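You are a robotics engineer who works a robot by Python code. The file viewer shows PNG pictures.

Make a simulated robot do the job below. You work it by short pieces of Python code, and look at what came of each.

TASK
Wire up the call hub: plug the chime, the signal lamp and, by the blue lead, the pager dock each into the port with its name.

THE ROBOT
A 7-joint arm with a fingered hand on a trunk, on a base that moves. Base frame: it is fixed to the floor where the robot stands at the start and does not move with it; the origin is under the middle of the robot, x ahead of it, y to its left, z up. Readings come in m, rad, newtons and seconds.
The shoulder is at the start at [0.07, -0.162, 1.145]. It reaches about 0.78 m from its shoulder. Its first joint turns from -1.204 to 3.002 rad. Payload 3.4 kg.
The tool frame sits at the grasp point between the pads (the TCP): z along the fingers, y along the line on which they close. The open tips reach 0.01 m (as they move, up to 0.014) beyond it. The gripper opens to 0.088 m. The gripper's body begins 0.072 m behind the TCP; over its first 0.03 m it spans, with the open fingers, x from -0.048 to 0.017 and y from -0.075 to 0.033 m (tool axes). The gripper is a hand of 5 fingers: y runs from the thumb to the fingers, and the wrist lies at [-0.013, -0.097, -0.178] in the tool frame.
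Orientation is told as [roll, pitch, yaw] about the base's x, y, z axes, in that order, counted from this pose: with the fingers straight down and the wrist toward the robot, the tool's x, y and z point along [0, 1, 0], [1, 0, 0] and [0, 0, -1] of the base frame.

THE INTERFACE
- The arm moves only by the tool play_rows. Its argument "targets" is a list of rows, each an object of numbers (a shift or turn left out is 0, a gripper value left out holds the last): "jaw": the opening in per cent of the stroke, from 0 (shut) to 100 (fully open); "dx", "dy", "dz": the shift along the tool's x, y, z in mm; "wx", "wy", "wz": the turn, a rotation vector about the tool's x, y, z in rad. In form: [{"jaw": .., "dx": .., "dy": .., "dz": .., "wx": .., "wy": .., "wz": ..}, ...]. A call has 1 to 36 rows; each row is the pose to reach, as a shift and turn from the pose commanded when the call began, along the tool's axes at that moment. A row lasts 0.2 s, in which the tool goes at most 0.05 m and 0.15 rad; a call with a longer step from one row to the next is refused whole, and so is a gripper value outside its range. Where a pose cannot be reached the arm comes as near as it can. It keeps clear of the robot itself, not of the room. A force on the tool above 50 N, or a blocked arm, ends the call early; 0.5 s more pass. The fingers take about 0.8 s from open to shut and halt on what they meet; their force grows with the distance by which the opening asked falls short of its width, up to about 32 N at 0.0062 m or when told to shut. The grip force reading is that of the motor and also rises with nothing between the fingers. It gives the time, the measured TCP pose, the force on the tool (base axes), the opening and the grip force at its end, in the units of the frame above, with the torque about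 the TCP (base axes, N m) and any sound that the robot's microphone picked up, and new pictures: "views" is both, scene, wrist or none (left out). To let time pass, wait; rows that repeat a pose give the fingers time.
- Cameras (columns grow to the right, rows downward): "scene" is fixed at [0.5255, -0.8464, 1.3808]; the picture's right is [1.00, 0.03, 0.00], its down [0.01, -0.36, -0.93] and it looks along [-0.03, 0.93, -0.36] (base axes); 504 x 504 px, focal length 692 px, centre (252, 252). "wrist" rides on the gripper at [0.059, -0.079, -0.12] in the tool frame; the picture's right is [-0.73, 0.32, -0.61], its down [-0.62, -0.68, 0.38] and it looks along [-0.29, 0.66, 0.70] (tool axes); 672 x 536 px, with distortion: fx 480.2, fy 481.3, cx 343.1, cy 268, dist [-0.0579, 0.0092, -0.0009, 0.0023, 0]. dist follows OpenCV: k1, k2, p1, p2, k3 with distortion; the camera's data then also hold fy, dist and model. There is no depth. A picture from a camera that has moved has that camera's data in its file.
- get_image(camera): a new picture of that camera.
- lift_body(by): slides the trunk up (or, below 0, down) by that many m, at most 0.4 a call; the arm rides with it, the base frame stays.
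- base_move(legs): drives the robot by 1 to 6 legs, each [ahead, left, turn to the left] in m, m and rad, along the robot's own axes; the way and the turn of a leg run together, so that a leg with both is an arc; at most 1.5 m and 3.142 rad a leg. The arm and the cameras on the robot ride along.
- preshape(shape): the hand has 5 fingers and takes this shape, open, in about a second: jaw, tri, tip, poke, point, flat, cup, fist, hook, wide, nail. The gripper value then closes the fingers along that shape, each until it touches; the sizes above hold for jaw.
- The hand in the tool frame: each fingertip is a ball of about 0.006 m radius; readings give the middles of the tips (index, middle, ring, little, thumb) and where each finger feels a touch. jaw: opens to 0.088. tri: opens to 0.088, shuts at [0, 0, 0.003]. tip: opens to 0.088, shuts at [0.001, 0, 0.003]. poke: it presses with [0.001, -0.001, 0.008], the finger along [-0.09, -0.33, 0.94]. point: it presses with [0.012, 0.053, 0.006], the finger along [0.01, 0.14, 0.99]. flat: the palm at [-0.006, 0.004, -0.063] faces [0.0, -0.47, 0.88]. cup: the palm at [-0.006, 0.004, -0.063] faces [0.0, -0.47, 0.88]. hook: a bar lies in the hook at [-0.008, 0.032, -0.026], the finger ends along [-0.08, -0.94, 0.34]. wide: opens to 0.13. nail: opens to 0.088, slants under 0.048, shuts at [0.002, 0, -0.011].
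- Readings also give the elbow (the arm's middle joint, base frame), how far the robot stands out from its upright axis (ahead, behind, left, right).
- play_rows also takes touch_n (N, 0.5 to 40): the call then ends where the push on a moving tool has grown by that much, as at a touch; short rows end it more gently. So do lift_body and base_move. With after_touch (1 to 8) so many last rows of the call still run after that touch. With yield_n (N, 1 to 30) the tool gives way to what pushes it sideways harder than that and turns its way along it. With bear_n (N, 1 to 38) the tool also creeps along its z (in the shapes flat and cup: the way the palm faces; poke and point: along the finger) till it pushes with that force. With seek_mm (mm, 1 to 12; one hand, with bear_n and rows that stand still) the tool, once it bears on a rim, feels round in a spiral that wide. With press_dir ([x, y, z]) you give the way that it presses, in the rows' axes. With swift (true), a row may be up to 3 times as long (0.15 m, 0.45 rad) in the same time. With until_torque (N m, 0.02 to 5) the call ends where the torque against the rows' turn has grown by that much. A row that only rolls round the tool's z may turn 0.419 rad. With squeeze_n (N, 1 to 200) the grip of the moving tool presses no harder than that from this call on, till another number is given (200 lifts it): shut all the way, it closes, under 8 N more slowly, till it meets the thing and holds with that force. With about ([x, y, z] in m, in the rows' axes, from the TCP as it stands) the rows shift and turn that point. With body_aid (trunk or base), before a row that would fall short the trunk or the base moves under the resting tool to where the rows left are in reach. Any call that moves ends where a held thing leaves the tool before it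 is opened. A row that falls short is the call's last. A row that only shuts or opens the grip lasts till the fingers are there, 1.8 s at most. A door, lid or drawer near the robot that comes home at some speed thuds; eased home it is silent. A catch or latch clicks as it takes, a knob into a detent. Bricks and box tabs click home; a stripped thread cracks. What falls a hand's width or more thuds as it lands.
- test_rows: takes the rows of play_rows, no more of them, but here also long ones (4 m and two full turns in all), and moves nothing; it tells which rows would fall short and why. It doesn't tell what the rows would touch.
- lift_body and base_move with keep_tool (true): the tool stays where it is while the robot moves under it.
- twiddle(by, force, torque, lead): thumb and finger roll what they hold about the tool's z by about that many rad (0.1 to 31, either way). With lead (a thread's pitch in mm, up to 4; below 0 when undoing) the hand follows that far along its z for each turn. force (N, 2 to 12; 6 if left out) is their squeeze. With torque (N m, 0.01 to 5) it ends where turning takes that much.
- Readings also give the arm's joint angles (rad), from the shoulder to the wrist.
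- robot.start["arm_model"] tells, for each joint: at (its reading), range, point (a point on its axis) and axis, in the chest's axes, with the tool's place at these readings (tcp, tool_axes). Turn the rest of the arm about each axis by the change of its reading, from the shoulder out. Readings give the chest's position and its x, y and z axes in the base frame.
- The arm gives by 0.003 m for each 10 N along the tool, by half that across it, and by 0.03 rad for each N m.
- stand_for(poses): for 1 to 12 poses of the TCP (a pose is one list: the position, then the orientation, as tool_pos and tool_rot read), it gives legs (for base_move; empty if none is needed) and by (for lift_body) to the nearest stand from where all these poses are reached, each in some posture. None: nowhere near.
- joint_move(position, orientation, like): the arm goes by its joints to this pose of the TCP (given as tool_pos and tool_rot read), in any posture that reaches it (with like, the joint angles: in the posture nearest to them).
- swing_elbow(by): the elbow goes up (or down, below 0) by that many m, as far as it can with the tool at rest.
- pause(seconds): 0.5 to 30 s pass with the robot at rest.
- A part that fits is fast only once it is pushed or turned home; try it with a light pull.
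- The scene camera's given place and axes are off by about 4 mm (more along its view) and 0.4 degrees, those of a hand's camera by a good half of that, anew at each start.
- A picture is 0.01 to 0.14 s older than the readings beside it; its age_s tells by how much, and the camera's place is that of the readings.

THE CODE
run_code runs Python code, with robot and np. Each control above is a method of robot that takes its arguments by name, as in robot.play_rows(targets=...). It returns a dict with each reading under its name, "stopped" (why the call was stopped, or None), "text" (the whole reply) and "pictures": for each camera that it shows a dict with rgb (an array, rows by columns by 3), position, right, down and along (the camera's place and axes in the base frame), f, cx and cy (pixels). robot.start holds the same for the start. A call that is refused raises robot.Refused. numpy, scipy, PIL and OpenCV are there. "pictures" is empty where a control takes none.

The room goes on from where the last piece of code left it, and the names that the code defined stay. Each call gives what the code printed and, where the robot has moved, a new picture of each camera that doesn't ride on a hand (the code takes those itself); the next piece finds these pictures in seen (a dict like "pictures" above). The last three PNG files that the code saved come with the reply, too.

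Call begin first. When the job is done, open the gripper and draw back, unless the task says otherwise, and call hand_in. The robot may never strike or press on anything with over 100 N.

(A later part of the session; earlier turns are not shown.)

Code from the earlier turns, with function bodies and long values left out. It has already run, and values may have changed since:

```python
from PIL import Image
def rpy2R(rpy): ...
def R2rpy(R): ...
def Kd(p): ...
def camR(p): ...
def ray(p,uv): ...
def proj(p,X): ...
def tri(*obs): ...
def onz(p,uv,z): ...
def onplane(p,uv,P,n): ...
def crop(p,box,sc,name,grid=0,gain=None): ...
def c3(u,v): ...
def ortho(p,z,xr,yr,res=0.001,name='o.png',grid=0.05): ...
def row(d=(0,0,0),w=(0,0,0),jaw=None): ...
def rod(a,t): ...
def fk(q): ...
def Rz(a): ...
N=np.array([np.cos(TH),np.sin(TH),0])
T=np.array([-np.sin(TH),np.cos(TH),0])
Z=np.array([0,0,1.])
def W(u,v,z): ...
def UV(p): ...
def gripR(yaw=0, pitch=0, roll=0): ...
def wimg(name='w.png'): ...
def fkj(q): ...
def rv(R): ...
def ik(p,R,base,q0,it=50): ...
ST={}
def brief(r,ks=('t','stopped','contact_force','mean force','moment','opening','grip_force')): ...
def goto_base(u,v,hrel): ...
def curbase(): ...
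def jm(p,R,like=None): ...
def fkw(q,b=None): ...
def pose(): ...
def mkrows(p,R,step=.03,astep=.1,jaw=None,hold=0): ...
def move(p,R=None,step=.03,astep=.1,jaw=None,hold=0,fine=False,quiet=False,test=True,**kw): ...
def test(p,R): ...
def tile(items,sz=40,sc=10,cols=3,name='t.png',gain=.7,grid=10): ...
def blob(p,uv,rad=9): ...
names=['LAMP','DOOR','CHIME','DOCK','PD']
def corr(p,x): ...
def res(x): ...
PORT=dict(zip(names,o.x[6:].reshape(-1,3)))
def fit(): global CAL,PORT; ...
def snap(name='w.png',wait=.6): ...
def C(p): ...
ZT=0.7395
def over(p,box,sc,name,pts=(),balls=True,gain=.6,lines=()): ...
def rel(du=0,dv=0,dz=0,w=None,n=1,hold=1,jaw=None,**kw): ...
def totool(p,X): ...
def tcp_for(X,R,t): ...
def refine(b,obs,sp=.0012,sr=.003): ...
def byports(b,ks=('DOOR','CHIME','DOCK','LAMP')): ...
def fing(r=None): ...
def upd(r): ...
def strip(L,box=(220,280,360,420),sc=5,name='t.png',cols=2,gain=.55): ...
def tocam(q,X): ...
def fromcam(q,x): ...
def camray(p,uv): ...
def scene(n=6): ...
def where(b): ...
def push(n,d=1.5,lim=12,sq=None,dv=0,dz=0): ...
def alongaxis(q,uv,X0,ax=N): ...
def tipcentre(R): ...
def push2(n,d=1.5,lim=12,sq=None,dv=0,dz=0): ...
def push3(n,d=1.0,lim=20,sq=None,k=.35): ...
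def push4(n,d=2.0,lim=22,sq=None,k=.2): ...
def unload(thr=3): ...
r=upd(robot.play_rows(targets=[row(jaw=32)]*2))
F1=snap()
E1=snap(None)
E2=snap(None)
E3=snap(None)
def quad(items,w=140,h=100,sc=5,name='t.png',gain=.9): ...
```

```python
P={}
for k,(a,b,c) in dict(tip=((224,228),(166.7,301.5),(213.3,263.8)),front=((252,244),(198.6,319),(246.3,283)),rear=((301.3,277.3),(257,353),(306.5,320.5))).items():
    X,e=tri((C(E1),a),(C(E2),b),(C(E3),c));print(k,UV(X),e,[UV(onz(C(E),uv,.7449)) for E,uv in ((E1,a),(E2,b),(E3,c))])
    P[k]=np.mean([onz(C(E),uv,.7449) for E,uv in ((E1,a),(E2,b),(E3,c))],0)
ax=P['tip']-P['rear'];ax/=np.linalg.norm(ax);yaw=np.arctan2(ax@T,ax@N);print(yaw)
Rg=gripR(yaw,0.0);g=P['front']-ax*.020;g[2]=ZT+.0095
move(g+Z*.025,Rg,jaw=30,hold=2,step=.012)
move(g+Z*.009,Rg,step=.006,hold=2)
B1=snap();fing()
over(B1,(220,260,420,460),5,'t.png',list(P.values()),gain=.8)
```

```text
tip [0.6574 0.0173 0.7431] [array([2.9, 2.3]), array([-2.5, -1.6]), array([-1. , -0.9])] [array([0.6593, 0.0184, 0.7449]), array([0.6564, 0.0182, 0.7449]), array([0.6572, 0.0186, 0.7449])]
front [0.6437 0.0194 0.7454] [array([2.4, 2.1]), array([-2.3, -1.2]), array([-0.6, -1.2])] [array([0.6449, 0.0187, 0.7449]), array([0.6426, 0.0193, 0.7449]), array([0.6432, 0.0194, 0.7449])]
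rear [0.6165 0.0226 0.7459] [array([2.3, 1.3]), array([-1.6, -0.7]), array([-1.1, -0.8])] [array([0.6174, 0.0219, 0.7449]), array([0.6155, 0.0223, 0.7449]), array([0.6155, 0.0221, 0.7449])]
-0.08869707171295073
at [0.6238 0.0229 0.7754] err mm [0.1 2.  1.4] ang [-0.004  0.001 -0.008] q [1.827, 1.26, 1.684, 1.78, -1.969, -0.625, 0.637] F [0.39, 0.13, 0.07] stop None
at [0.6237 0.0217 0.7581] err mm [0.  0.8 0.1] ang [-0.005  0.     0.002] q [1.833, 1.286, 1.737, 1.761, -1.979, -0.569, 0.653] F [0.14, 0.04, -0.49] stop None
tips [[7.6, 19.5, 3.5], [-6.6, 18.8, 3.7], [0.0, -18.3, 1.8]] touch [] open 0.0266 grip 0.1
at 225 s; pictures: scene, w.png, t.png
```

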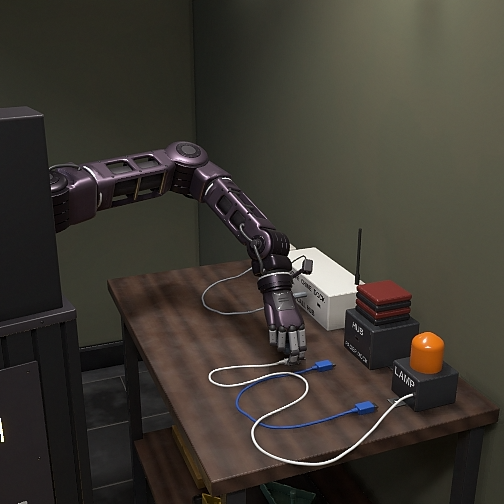

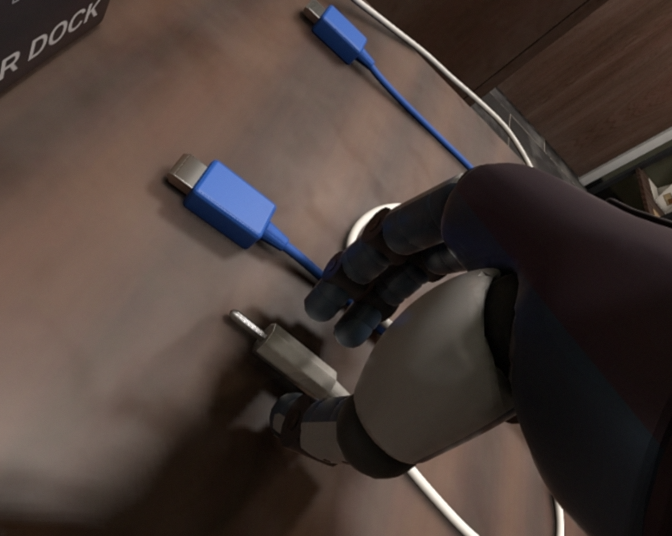

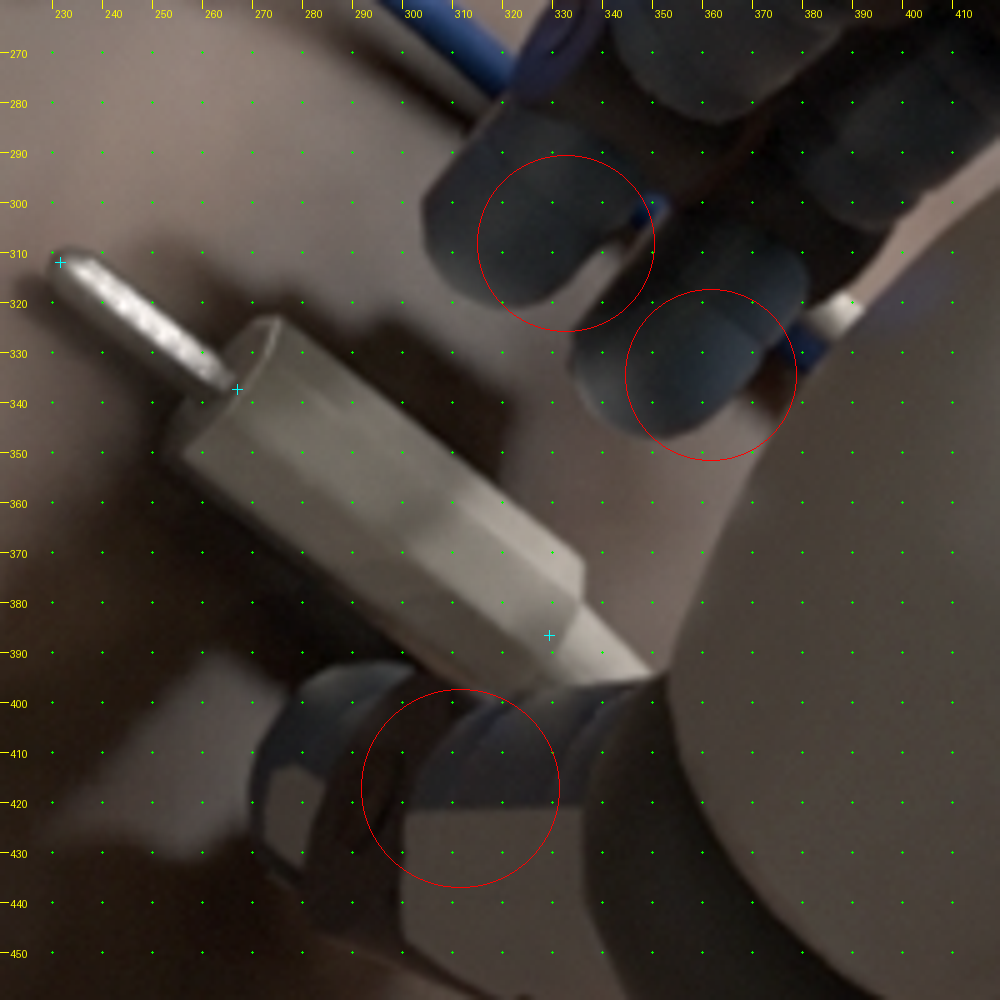

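```python
r=rel(du=-1.2,dz=-12,n=12,hold=0,touch_n=2);fing()
r=upd(robot.play_rows(targets=[row()]*5,bear_n=4));brief(r);fing()
r=upd(robot.play_rows(targets=[row(jaw=0)]*4,bear_n=4,squeeze_n=6));brief(r);fing()
B3=snap(None);fing()
rel(dz=14,n=5,hold=1)
B4=snap(None,1.5);fing();strip([B3,B4],gain=.7)
```

```text
uvz [0.6222 0.0218 0.7503] {'t': 227.8, 'stopped': "stopped in row 11: the force on the tool changed by as much as was asked; the commanded pose now lies on the row's line, as far along as the tool got", 'contact_force': [0.2, -0.3, -0.2], 'moment': [0.01, 0.02, 0.01], 'opening': 0.0268, 'grip_force': 0.1}
tips [[7.6, 19.5, 3.5], [-6.6, 18.8, 3.7], [0.0, -18.3, 1.8]] touch [] open 0.0268 grip 0.1
uvz [0.6217 0.0217 0.7505] {'t': 229.0, 'stopped': None, 'contact_force': [0.4, -0.3, 5.6], 'mean force': [-0.04, 0.42, 4.44], 'moment': [0.11, 0.01, 0.01], 'opening': 0.0253, 'grip_force': 0.1}
tips [[7.6, 19.5, 3.5], [-8.2, 18.6, 3.2], [-0.1, -19.5, 3.1]] touch [None, None, None, None, [2.6, -23.1, 10.0]] open 0.0253 grip 0.1
uvz [0.6223 0.0216 0.7505] {'t': 231.0, 'stopped': None, 'contact_force': [-0.1, -1.2, 3.6], 'mean force': [-0.26, -0.05, 3.65], 'moment': [0.0, 0.01, -0.03], 'opening': 0.0045, 'grip_force': 6.2}
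tips [[8.4, 8.0, 3.8], [-7.0, 7.3, 4.8], [-0.1, -11.3, 3.8]] touch [[8.2, 4.5, 3.9], [-6.6, 4.8, 4.7], None, None, [0.7, -8.6, 5.3]] open 0.0045 grip 6.2
tips [[8.4, 8.0, 3.8], [-7.0, 7.3, 4.8], [-0.1, -11.3, 3.8]] touch [[8.1, 3.7, 4.7], [-7.0, 4.7, 4.7], None, None, [1.1, -9.6, 5.1]] open 0.0045 grip 6.3
uvz [0.6225 0.0211 0.7636] {'t': 233.2, 'stopped': None, 'contact_force': [-1.1, -0.5, 0.3], 'moment': [0.05, -0.01, 0.0], 'opening': 0.0058, 'grip_force': 5.2}
tips [[8.4, 8.0, 3.8], [-7.0, 7.3, 4.8], [0.0, -11.6, 1.8]] touch [[7.9, 4.6, 3.3], [-6.4, 3.5, 3.8], None, None, [0.4, -7.3, 3.0]] open 0.0059 grip 5.4
at 235 s; pictures: scene, t.png
```

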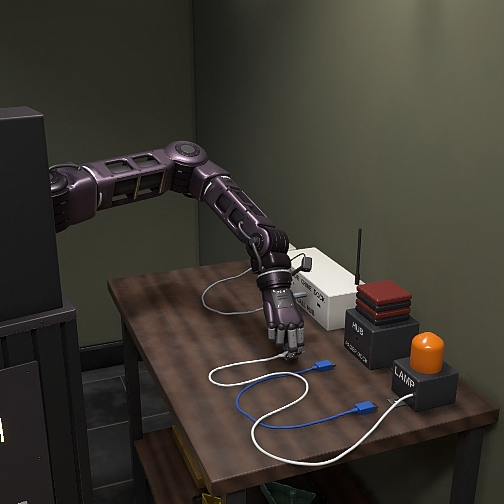

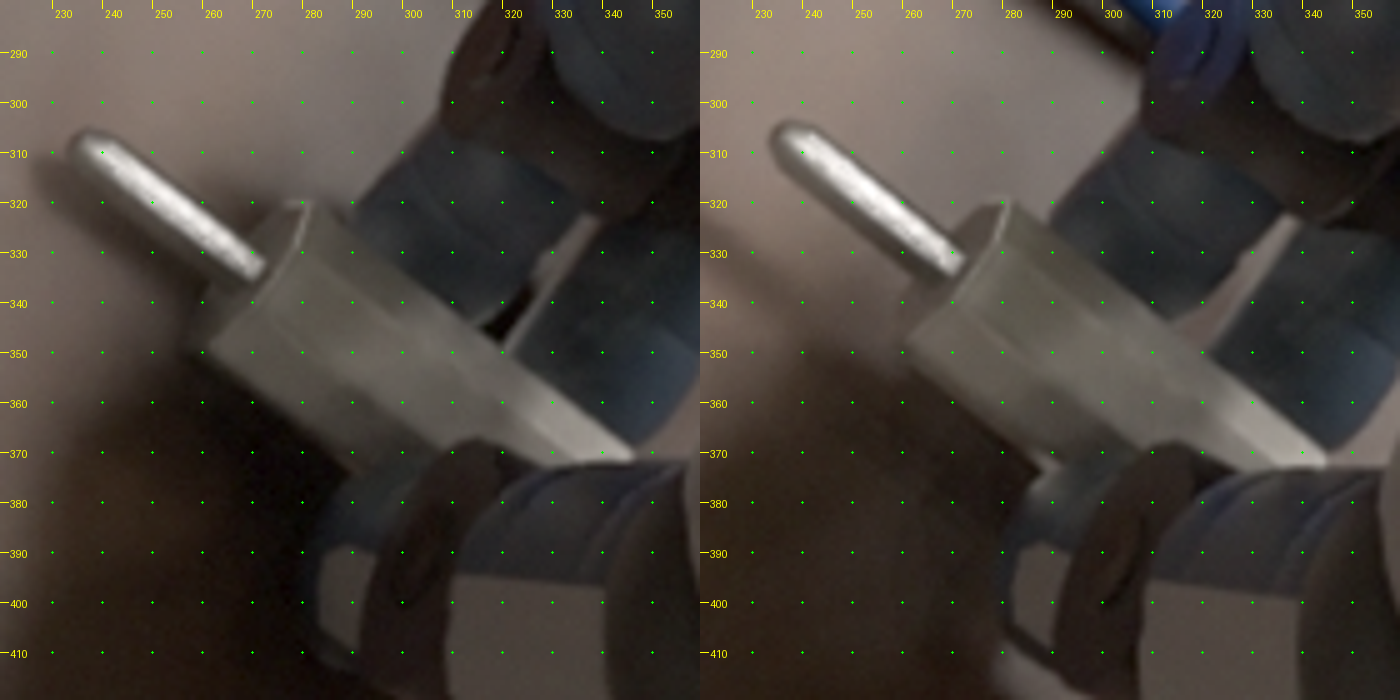

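```python
q=C(B3);tipW=onz(q,(234,307),.7449);frW=onz(q,(269.5,335.5),.7449)
print(UV(tipW),UV(frW),np.linalg.norm(tipW-frW),np.arctan2(*UV(tipW-frW)[[1,0]])-yaw,totool(B3,tipW))
tipC=tocam(q,tipW);frC=tocam(q,frW);tipT=totool(B3,tipW);print(tipC)
Ri=gripR(0,0)
move(W(.61,.06,.80),Ri,step=.008);
move(W(.61,.19,.805),Ri,step=.01);fing()
B5=snap();strip([B4,B5],gain=.7)
```

```text
[0.6582 0.022  0.7449] [0.6445 0.0235 0.7449] 0.013816491315482255 -0.02340061706211763 [ 0.0358 -0.0034  0.0056]
[-0.0322  0.0115  0.1408]
at [0.6112 0.0602 0.7991] err mm [ 1.2  0.2 -0.9] ang [0.007 0.002 0.001] q [1.876, 1.11, 1.611, 1.943, -1.859, -0.625, 0.445] F [0.1, -0.4, 0.0] stop None
at [0.609  0.1883 0.8054] err mm [-1.  -1.7  0.4] ang [-0.005  0.001  0.002] q [1.728, 0.744, 1.73, 1.965, -2.093, -0.799, 0.895] F [0.1, 0.4, 0.3] stop None
tips [[8.4, 8.0, 3.8], [-7.1, 7.4, 3.1], [-0.1, -11.8, 3.5]] touch [[8.1, 2.9, 4.0], [-7.3, 3.9, 3.9], None, None, [-0.1, -8.1, 3.2]] open 0.0058 grip 5.3
at 240 s; pictures: scene, w.png, t.png
```

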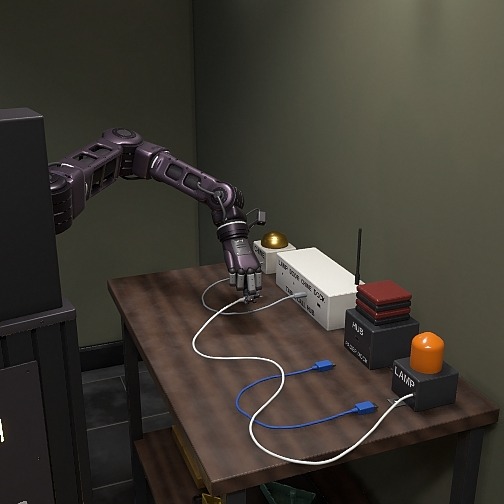

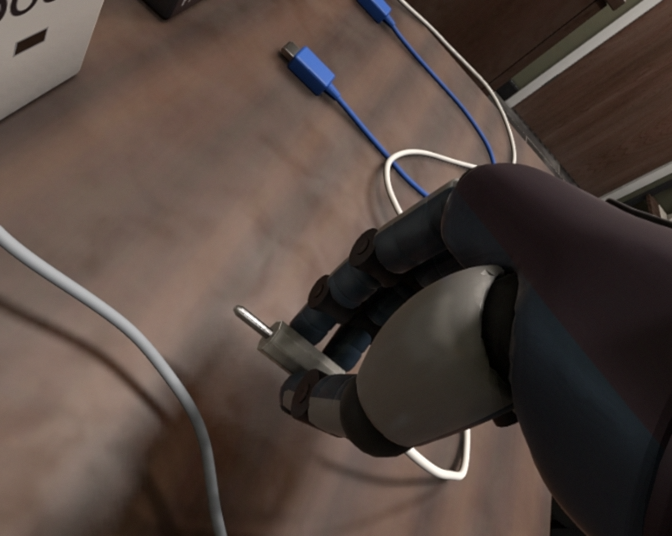

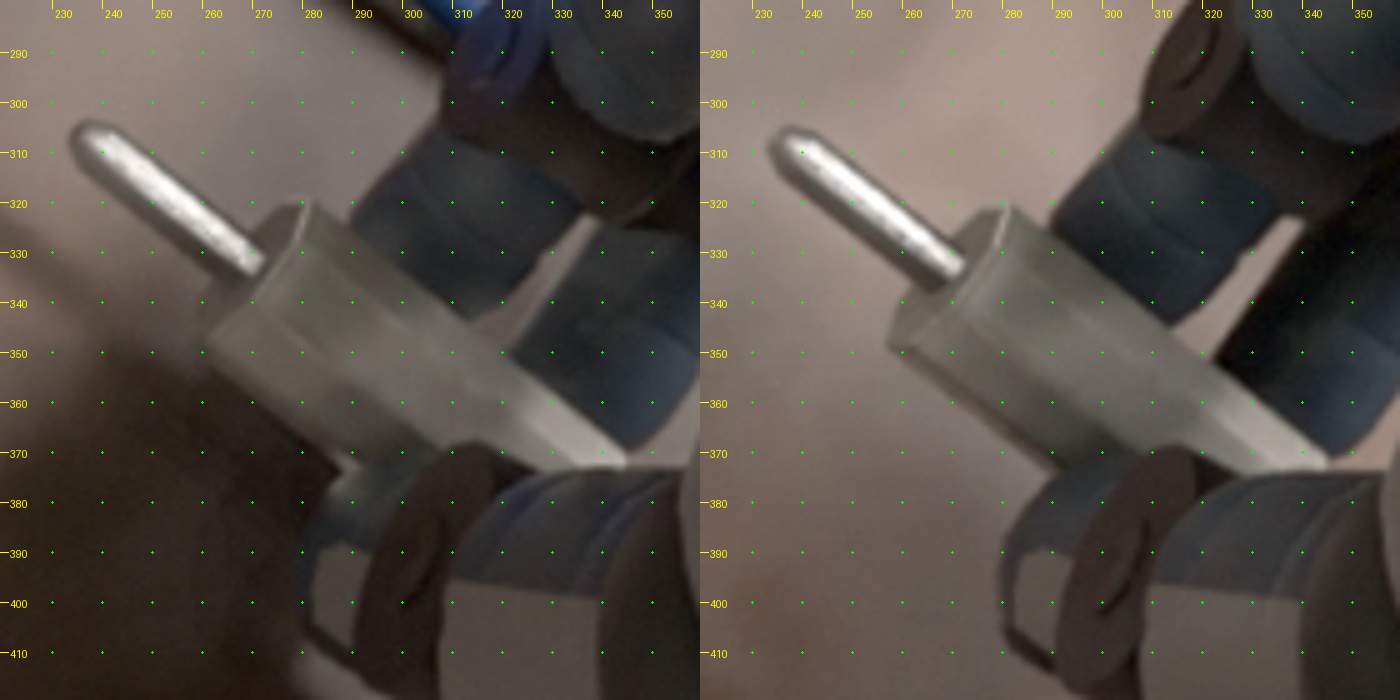

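```python
TGT=PORT['LAMP']
move(W(.62,.325,.805),Ri,step=.01)
move(tcp_for(TGT-N*.052,Ri,tipT),Ri,step=.008,hold=2)
test(tcp_for(TGT+N*.025,Ri,tipT),Ri);print(ik(tcp_for(TGT+N*.02,Ri,tipT),Ri,curbase(),ST['joint angles']))
D1=snap();fing();over(D1,(40,130,380,420),4,'t.png',[PORT[k] for k in names]+[fromcam(C(D1),tipC)],balls=False)
print('tip',UV(fromcam(C(D1),tipC)),'port',UV(TGT))
```

```text
at [0.6189 0.3266 0.8037] err mm [-1.1  1.6 -1.3] ang [-0.006  0.001  0.002] q [1.62, 0.51, 1.747, 1.703, -2.231, -1.134, 1.323] F [-0.4, 0.2, -0.5] stop None
at [0.6606 0.3257 0.7853] err mm [0.2 0.7 0.6] ang [ 0.002 -0.006 -0.008] q [1.552, 0.637, 1.78, 1.503, -2.213, -1.176, 1.386] F [0.03, 0.2, -0.28] stop None
every row is in reach
fingertips at the last pose, as now bent (base frame): [[0.559, 0.587, 0.781], [0.545, 0.581, 0.782], [0.527, 0.586, 0.84], [0.518, 0.582, 0.844], [0.543, 0.602, 0.782]]
(array([ 1.6043,  0.9142,  1.8556,  1.0474, -2.42  , -1.2554,  1.5832]), np.float64(2.4394924734781536e-16), np.float64(0.15835692963176995), array([0.2519, 0.5893, 1.0242]))
tips [[8.4, 8.0, 3.8], [-7.1, 7.4, 3.1], [-0.1, -11.8, 3.5]] touch [[8.0, 3.3, 4.4], [-6.7, 3.8, 3.2], None, None, [-0.3, -7.1, 2.5]] open 0.0058 grip 6.3
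tip [0.6955 0.3278 0.7813] port [0.7482 0.3284 0.7791]
at 246 s; pictures: scene, w.png, t.png
```

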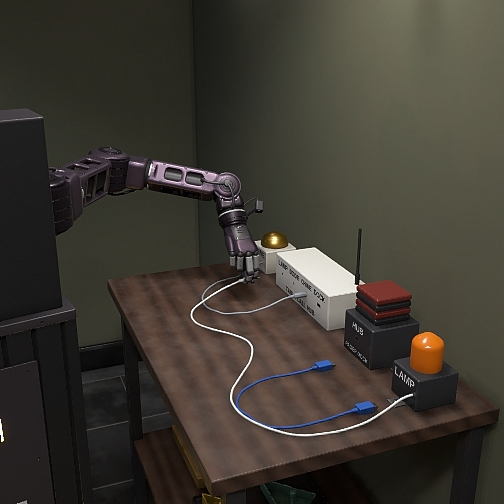

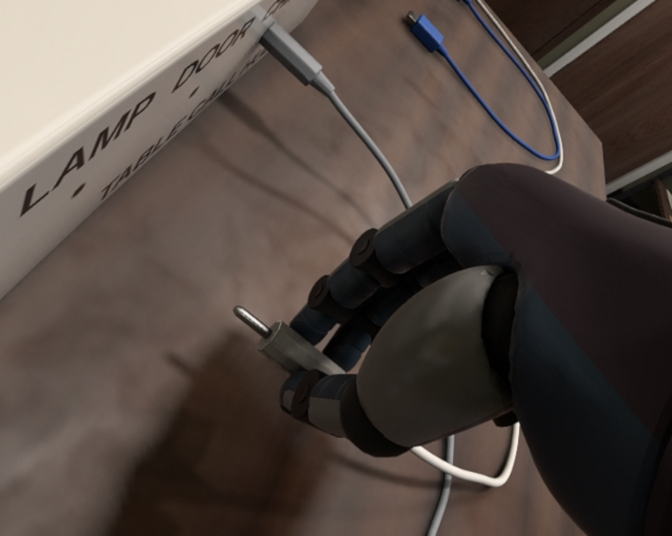

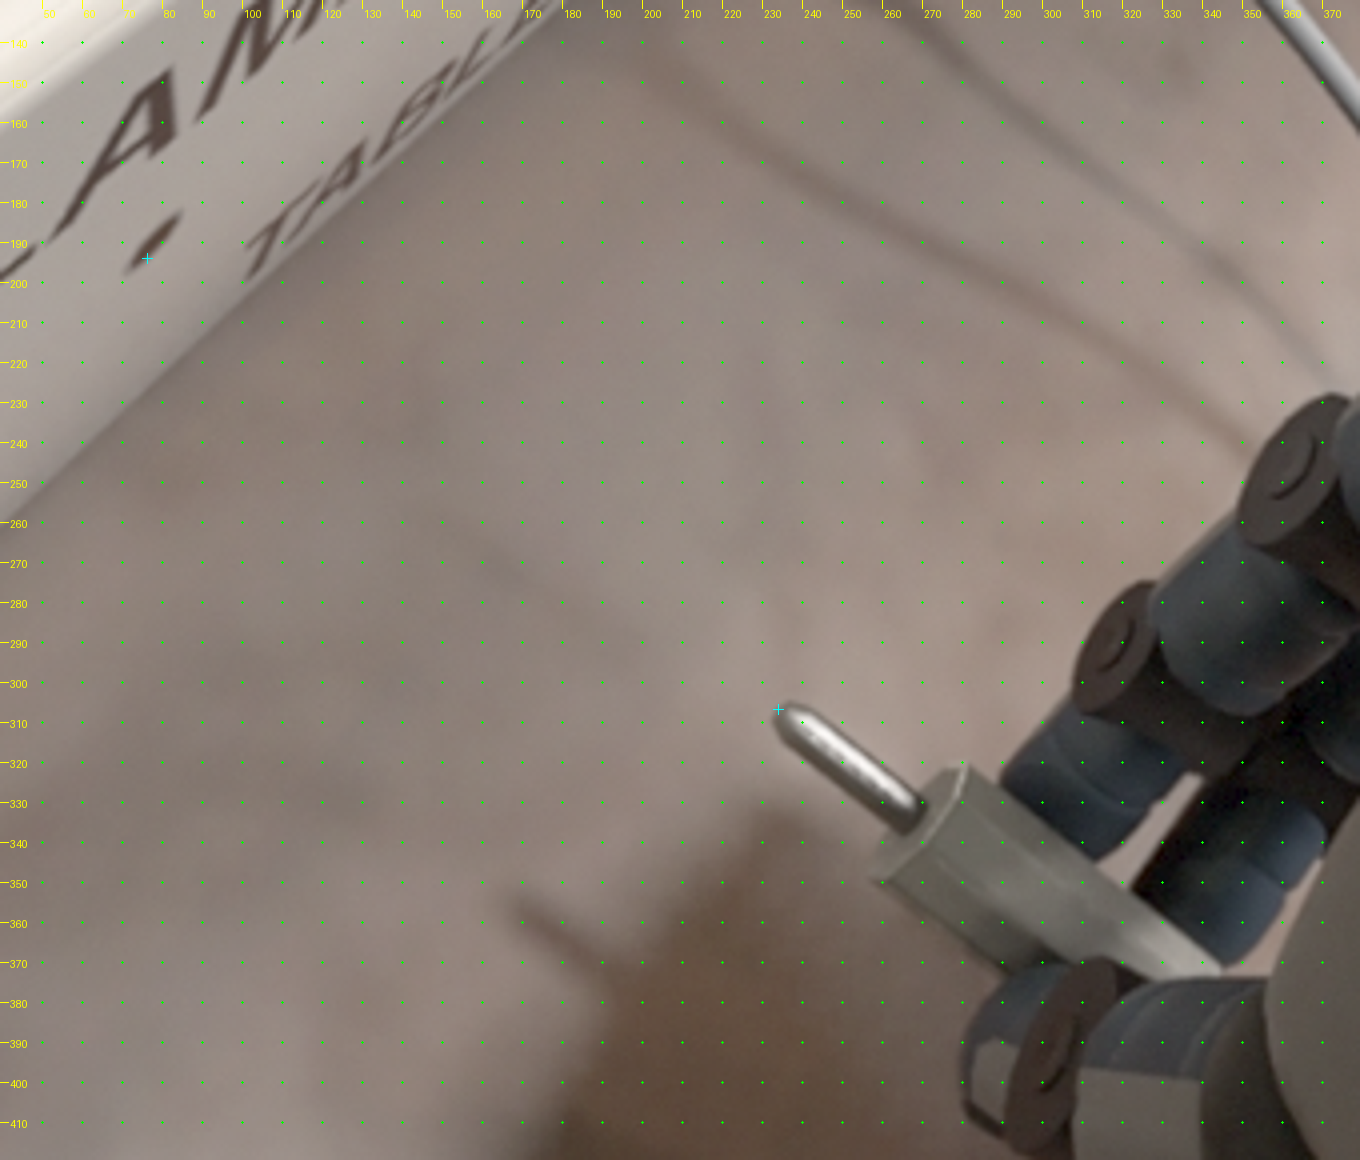

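```python
_,R=pose();d=np.zeros(3);w=R.T@np.array([0,0,.025])
r=upd(robot.play_rows(targets=[row(d,w)]*2,about=[float(x) for x in tipT]))
rel(du=6,n=2,hold=2)
D1=snap(None)
d1=refine(D1,[(PORT[k],blob(D1,proj(C(D1),PORT[k])+[1.5,-3],10)) for k in ('LAMP','DOOR')])
e=UV(TGT-fromcam(d1,tipC))*1000;print(e);where(D1)
over(D1,(60,80,340,360),4,'t.png',[PORT[k] for k in names]+[fromcam(C(D1),tipC)],balls=False)
```

```text
uvz [0.6652 0.3245 0.7862] {'t': 247.1, 'stopped': None, 'contact_force': [0.7, -0.1, 0.0], 'mean force': [0.35, 0.11, -0.46], 'moment': [-0.02, 0.02, -0.03], 'opening': 0.0058, 'grip_force': 6.0}
  pose corr mm [4.75 1.76 1.41] rot [-0.0391  0.0124  0.0384] res [-1.9 -1.8  2.3  2.3]
[48.4957 -3.0908 -1.9096]
tip rel port: cam [-49.7  -1.2   1.3] tool [-47.2   0.4   1.7] F uvz [-0.01 -0.38 -0.55] M [ 0.018 -0.008  0.04 ]
at 248 s; pictures: scene, t.png
```

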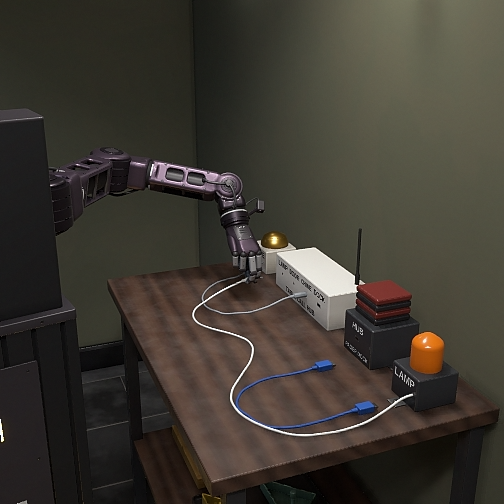

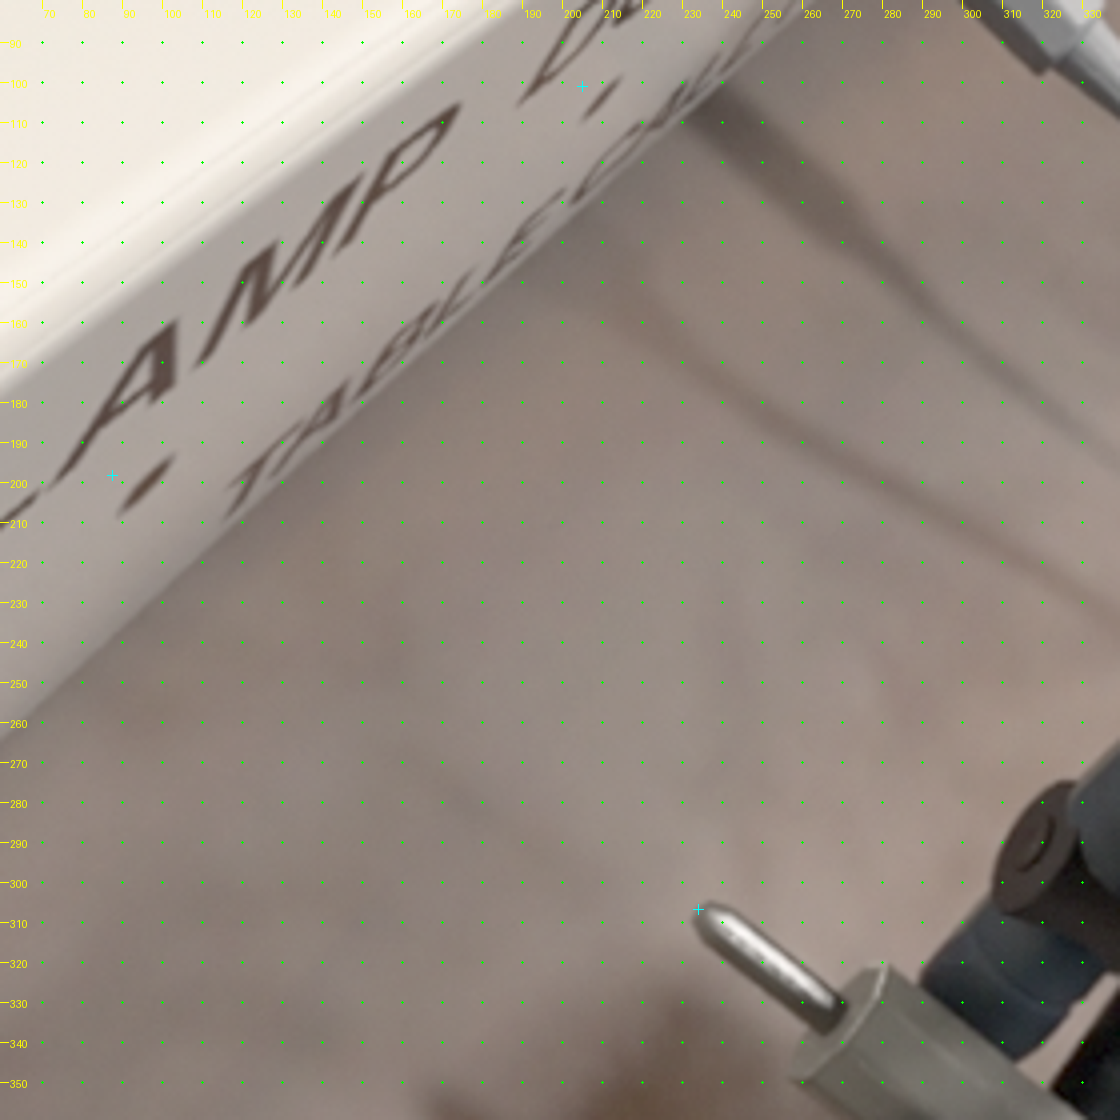

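```python
o=[(PORT['LAMP'],blob(D1,(96,201),8)),(PORT['DOOR'],blob(D1,(210,104),6))];print([x[1] for x in o])
d1=refine(D1,o)
e=UV(TGT-fromcam(d1,tipC))*1000;print(e)
```

```text
[array([ 96.2694, 200.5733]), array([209.8772, 104.3048])]
  pose corr mm [1.51 1.82 1.05] rot [ 0.0006 -0.0006  0.0011] res [-0.1  0.   0.1 -0. ]
[48.011  -0.5652 -2.3859]
at 248 s; pictures: none, as the robot has not moved
```

```python
rel(du=12,dv=-.5,dz=-2.1,n=4,hold=2)
D2=snap(None);where(D2)
over(D2,(100,110,340,360),4,'t2.png',[PORT[k] for k in names]+[fromcam(C(D2),tipC)],balls=False)
rel(du=31,n=10,hold=2,touch_n=2.5)
D3=snap(None);where(D3)
r=rel(du=14,n=20,hold=0,touch_n=2.0)
D4=snap();where(D4);fing();strip([D3,D4],gain=.7)
```

```text
uvz [0.6788 0.3246 0.7831] {'t': 249.1, 'stopped': None, 'contact_force': [-0.4, -0.1, 0.7], 'mean force': [0.29, 0.02, -0.17], 'moment': [0.01, -0.01, 0.01], 'opening': 0.0058, 'grip_force': 5.8}
tip rel port: cam [-33.3   0.6  -1.5] tool [-33.6   0.3  -1.4] F uvz [ 0.12  0.15 -0.11] M [0.021 0.024 0.02 ]
uvz [0.7094 0.323  0.7818] {'t': 252.3, 'stopped': None, 'contact_force': [-0.1, 0.6, -0.5], 'mean force': [0.16, -0.24, -0.11], 'moment': [-0.01, -0.02, 0.0], 'opening': 0.0058, 'grip_force': 6.0}
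tip rel port: cam [-5.5 -0.1 -1.2] tool [-3.  -1.1 -2.6] F uvz [ 0.02  0.2  -0.25] M [ 0.03  0.02 -0.01]
uvz [0.714  0.3223 0.784 ] {'t': 255.3, 'stopped': "stopped in row 9: the force on the tool changed by as much as was asked; the commanded pose now lies on the row's line, as far along as the tool got", 'contact_force': [-0.2, -0.7, -0.1], 'moment': [-0.02, -0.01, -0.01], 'opening': 0.0059, 'grip_force': 6.1}
tip rel port: cam [ 1.5 -2.4 -0. ] tool [ 1.7 -1.9 -0.4] F uvz [-0.81 -0.12 -0.27] M [-0.017 -0.014  0.   ]
tips [[8.4, 8.0, 3.8], [-7.6, 8.0, 3.9], [-0.1, -11.8, 3.5]] touch [[9.0, 4.6, 3.8], [-8.0, 4.5, 4.7], None, None, [0.4, -8.0, 4.5]] open 0.0039 grip 6.1
at 256 s; pictures: scene, t2.png, w.png, t.png
```

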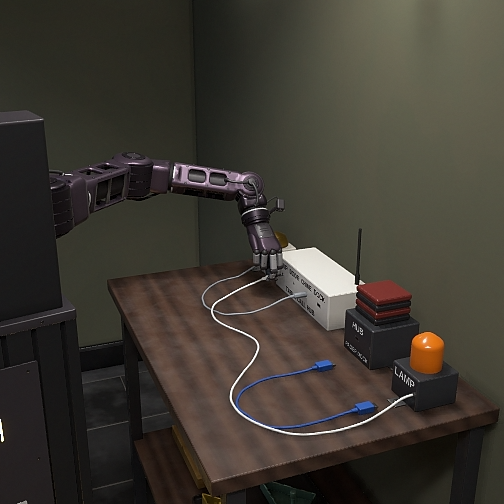

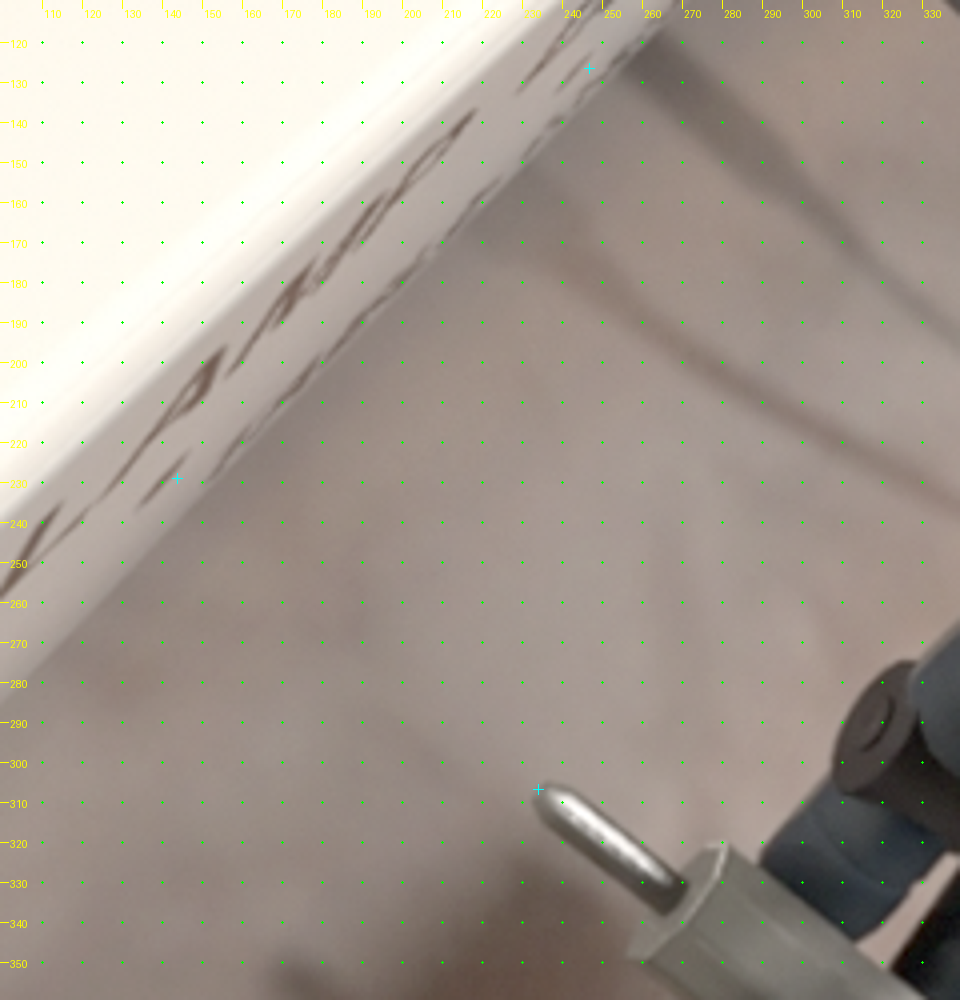

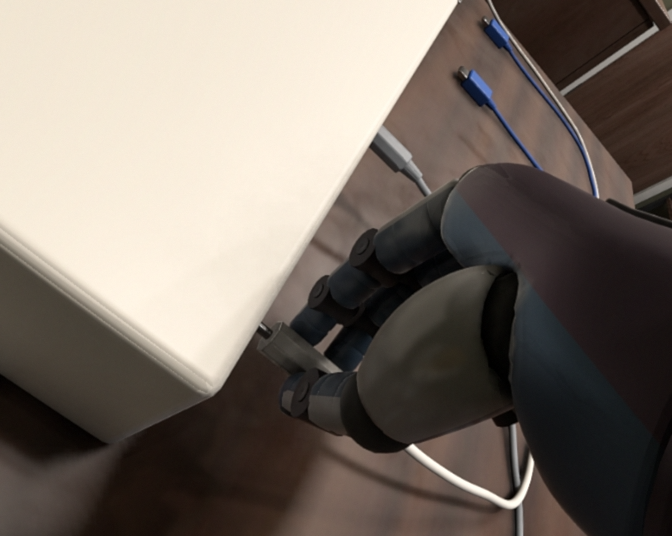

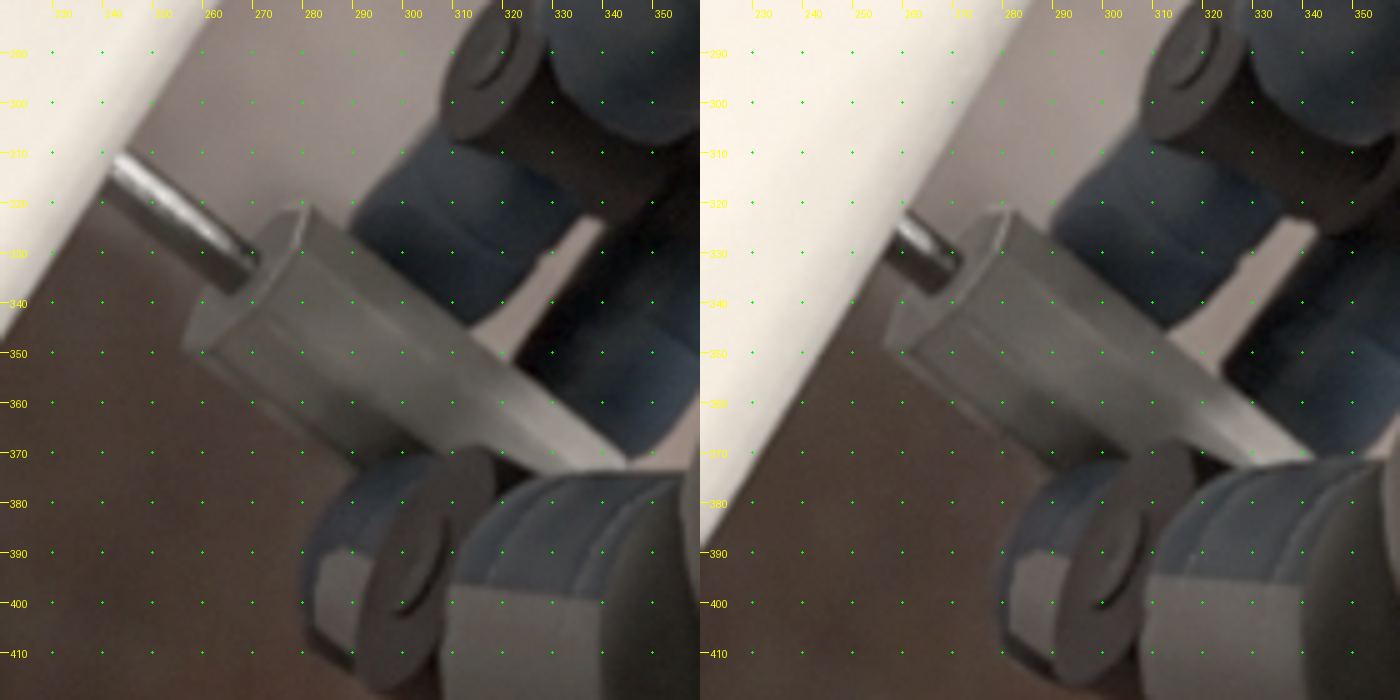

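```python
d2=refine(D2,[(PORT['LAMP'],np.array([140.2,229.6])),(PORT['DOOR'],np.array([243.2,127.8]))]);print(UV(fromcam(d2,tipC)-TGT)*1000)
rel(du=.8,dv=1.3,n=3,hold=2)
D5=snap(None);where(D5)
r=rel(du=6,n=10,hold=0,touch_n=2.0)
D6=snap();where(D6);fing();strip([D5,D6],gain=.7)
```

```text
pose corr mm [-0.75  0.31  1.39] rot [ 0.0015  0.0013 -0.0001] res [-0.   0.1  0.  -0.1]
[-34.0545   0.6566   0.0153]
uvz [0.7149 0.3249 0.7836] {'t': 256.9, 'stopped': None, 'contact_force': [-3.0, -1.3, -0.3], 'mean force': [-2.27, -1.58, -0.12], 'moment': [0.03, -0.01, -0.01], 'opening': 0.0038, 'grip_force': 5.9}
tip rel port: cam [ 0.5 -0.2 -0.1] tool [ 2.6  0.5 -0.9] F uvz [-2.75 -0.82 -0.15] M [-0.022 -0.001  0.   ]
uvz [0.7154 0.3254 0.7833] {'t': 259.0, 'stopped': "stopped in row 5: the force on the tool changed by as much as was asked; the commanded pose now lies on the row's line, as far along as the tool got", 'contact_force': [-2.8, -1.2, -0.5], 'moment': [-0.02, -0.01, -0.01], 'opening': 0.0054, 'grip_force': 6.0}
tip rel port: cam [ 1.1  0.7 -0.2] tool [ 2.9  0.9 -1.1] F uvz [-3.06 -0.42 -0.12] M [ 0.007  0.041 -0.03 ]
tips [[8.4, 8.0, 3.8], [-7.6, 8.0, 3.9], [-0.5, -12.5, 3.1]] touch [[8.2, 4.1, 3.9], [-8.7, 3.7, 3.1], None, None, [-0.5, -7.3, 2.6]] open 0.0054 grip 6.1
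at 260 s; pictures: scene, w.png, t.png
```

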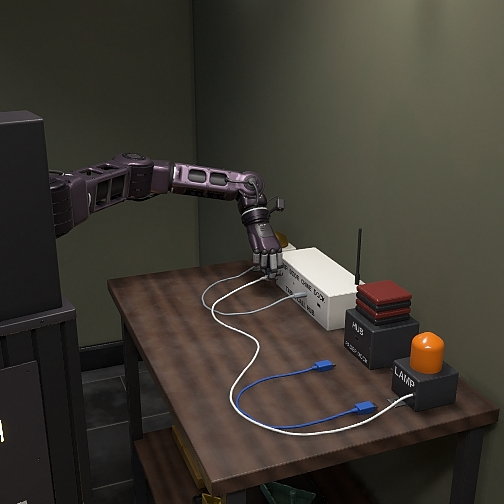

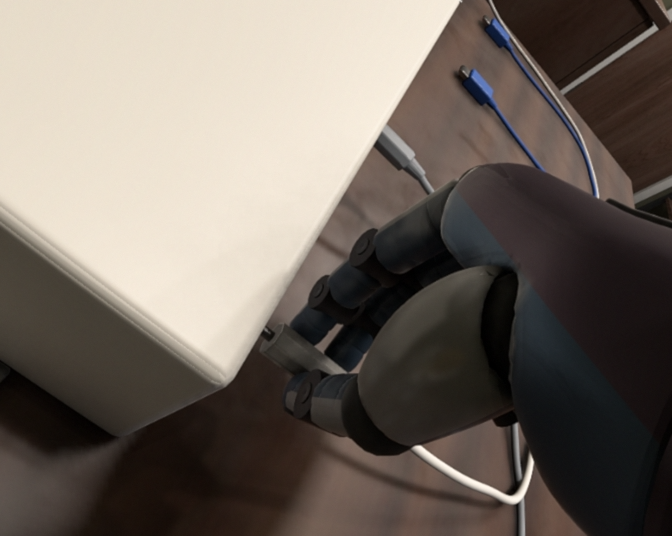

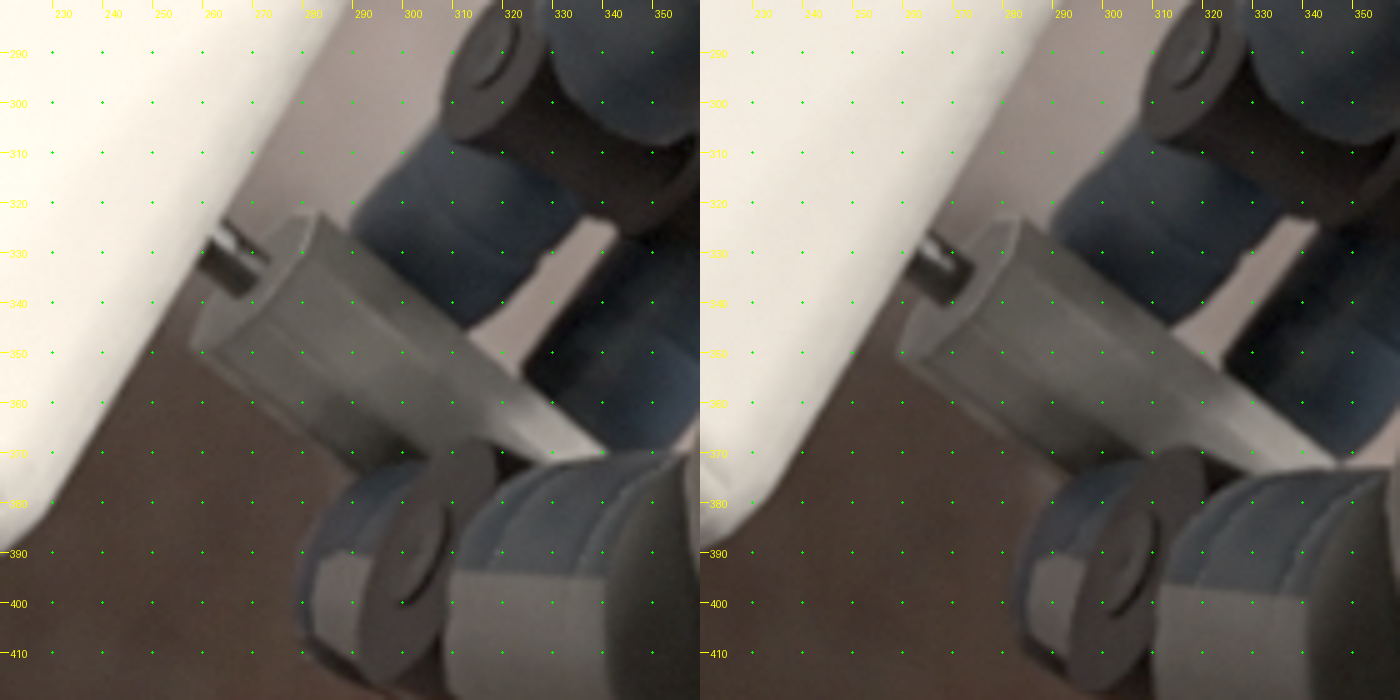

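```python
rel(du=-4,n=2,hold=1)
rel(du=-10,n=4,hold=2)
D7=snap();where(D7);fing()
from scipy.ndimage import map_coordinates,gaussian_filter
def edgepts(b,p0,p1,n=25,rad=8,sign=0):
    g=gaussian_filter(b['rgb'].astype(float).mean(2),.6);p0=np.array(p0,float);p1=np.array(p1,float)
    d=(p1-p0)/np.linalg.norm(p1-p0);nn=np.array([-d[1],d[0]]);ts=np.arange(-rad,rad+.01,.1);out=[]
    for a in np.linspace(0,1,n):
        c=p0+(p1-p0)*a;pr=np.mean([map_coordinates(g,[(c+d*k)[1]+nn[1]*ts,(c+d*k)[0]+nn[0]*ts],order=3,mode='nearest') for k in (-1,0,1)],0)
        gr=np.gradient(pr);gr=np.abs(gr) if sign==0 else gr*sign
        out.append(c+nn*ts[np.argmax(gr)])
    return np.array(out)
strip([D3,D7],gain=.7)
crop(D4,(60,330,280,480),5,'t2.png',10,.6);crop(D4,(350,100,460,210),8,'t3.png',10,.8)
```

```text
uvz [0.713  0.3256 0.7826] {'t': 260.6, 'stopped': None, 'contact_force': [0.4, -0.2, -0.8], 'moment': [-0.01, 0.0, 0.02], 'opening': 0.005, 'grip_force': 5.4}
uvz [0.702  0.3253 0.7856] {'t': 261.9, 'stopped': None, 'contact_force': [-0.4, -0.2, -0.2], 'mean force': [0.44, 0.26, -0.41], 'moment': [0.0, -0.03, 0.0], 'opening': 0.005, 'grip_force': 6.1}
tip rel port: cam [-11.7  -0.2   1.2] tool [-10.2   0.8   1.2] F uvz [-0.16 -0.21  0.08] M [-0.007 -0.041 -0.02 ]
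tips [[8.4, 8.0, 3.8], [-7.6, 8.0, 3.9], [0.6, -12.9, 3.1]] touch [[8.2, 3.9, 4.5], [-8.2, 4.1, 3.9], None, None, [0.0, -7.2, 3.9]] open 0.005 grip 6.3
at 263 s; pictures: scene, t.png, t2.png, t3.png
```

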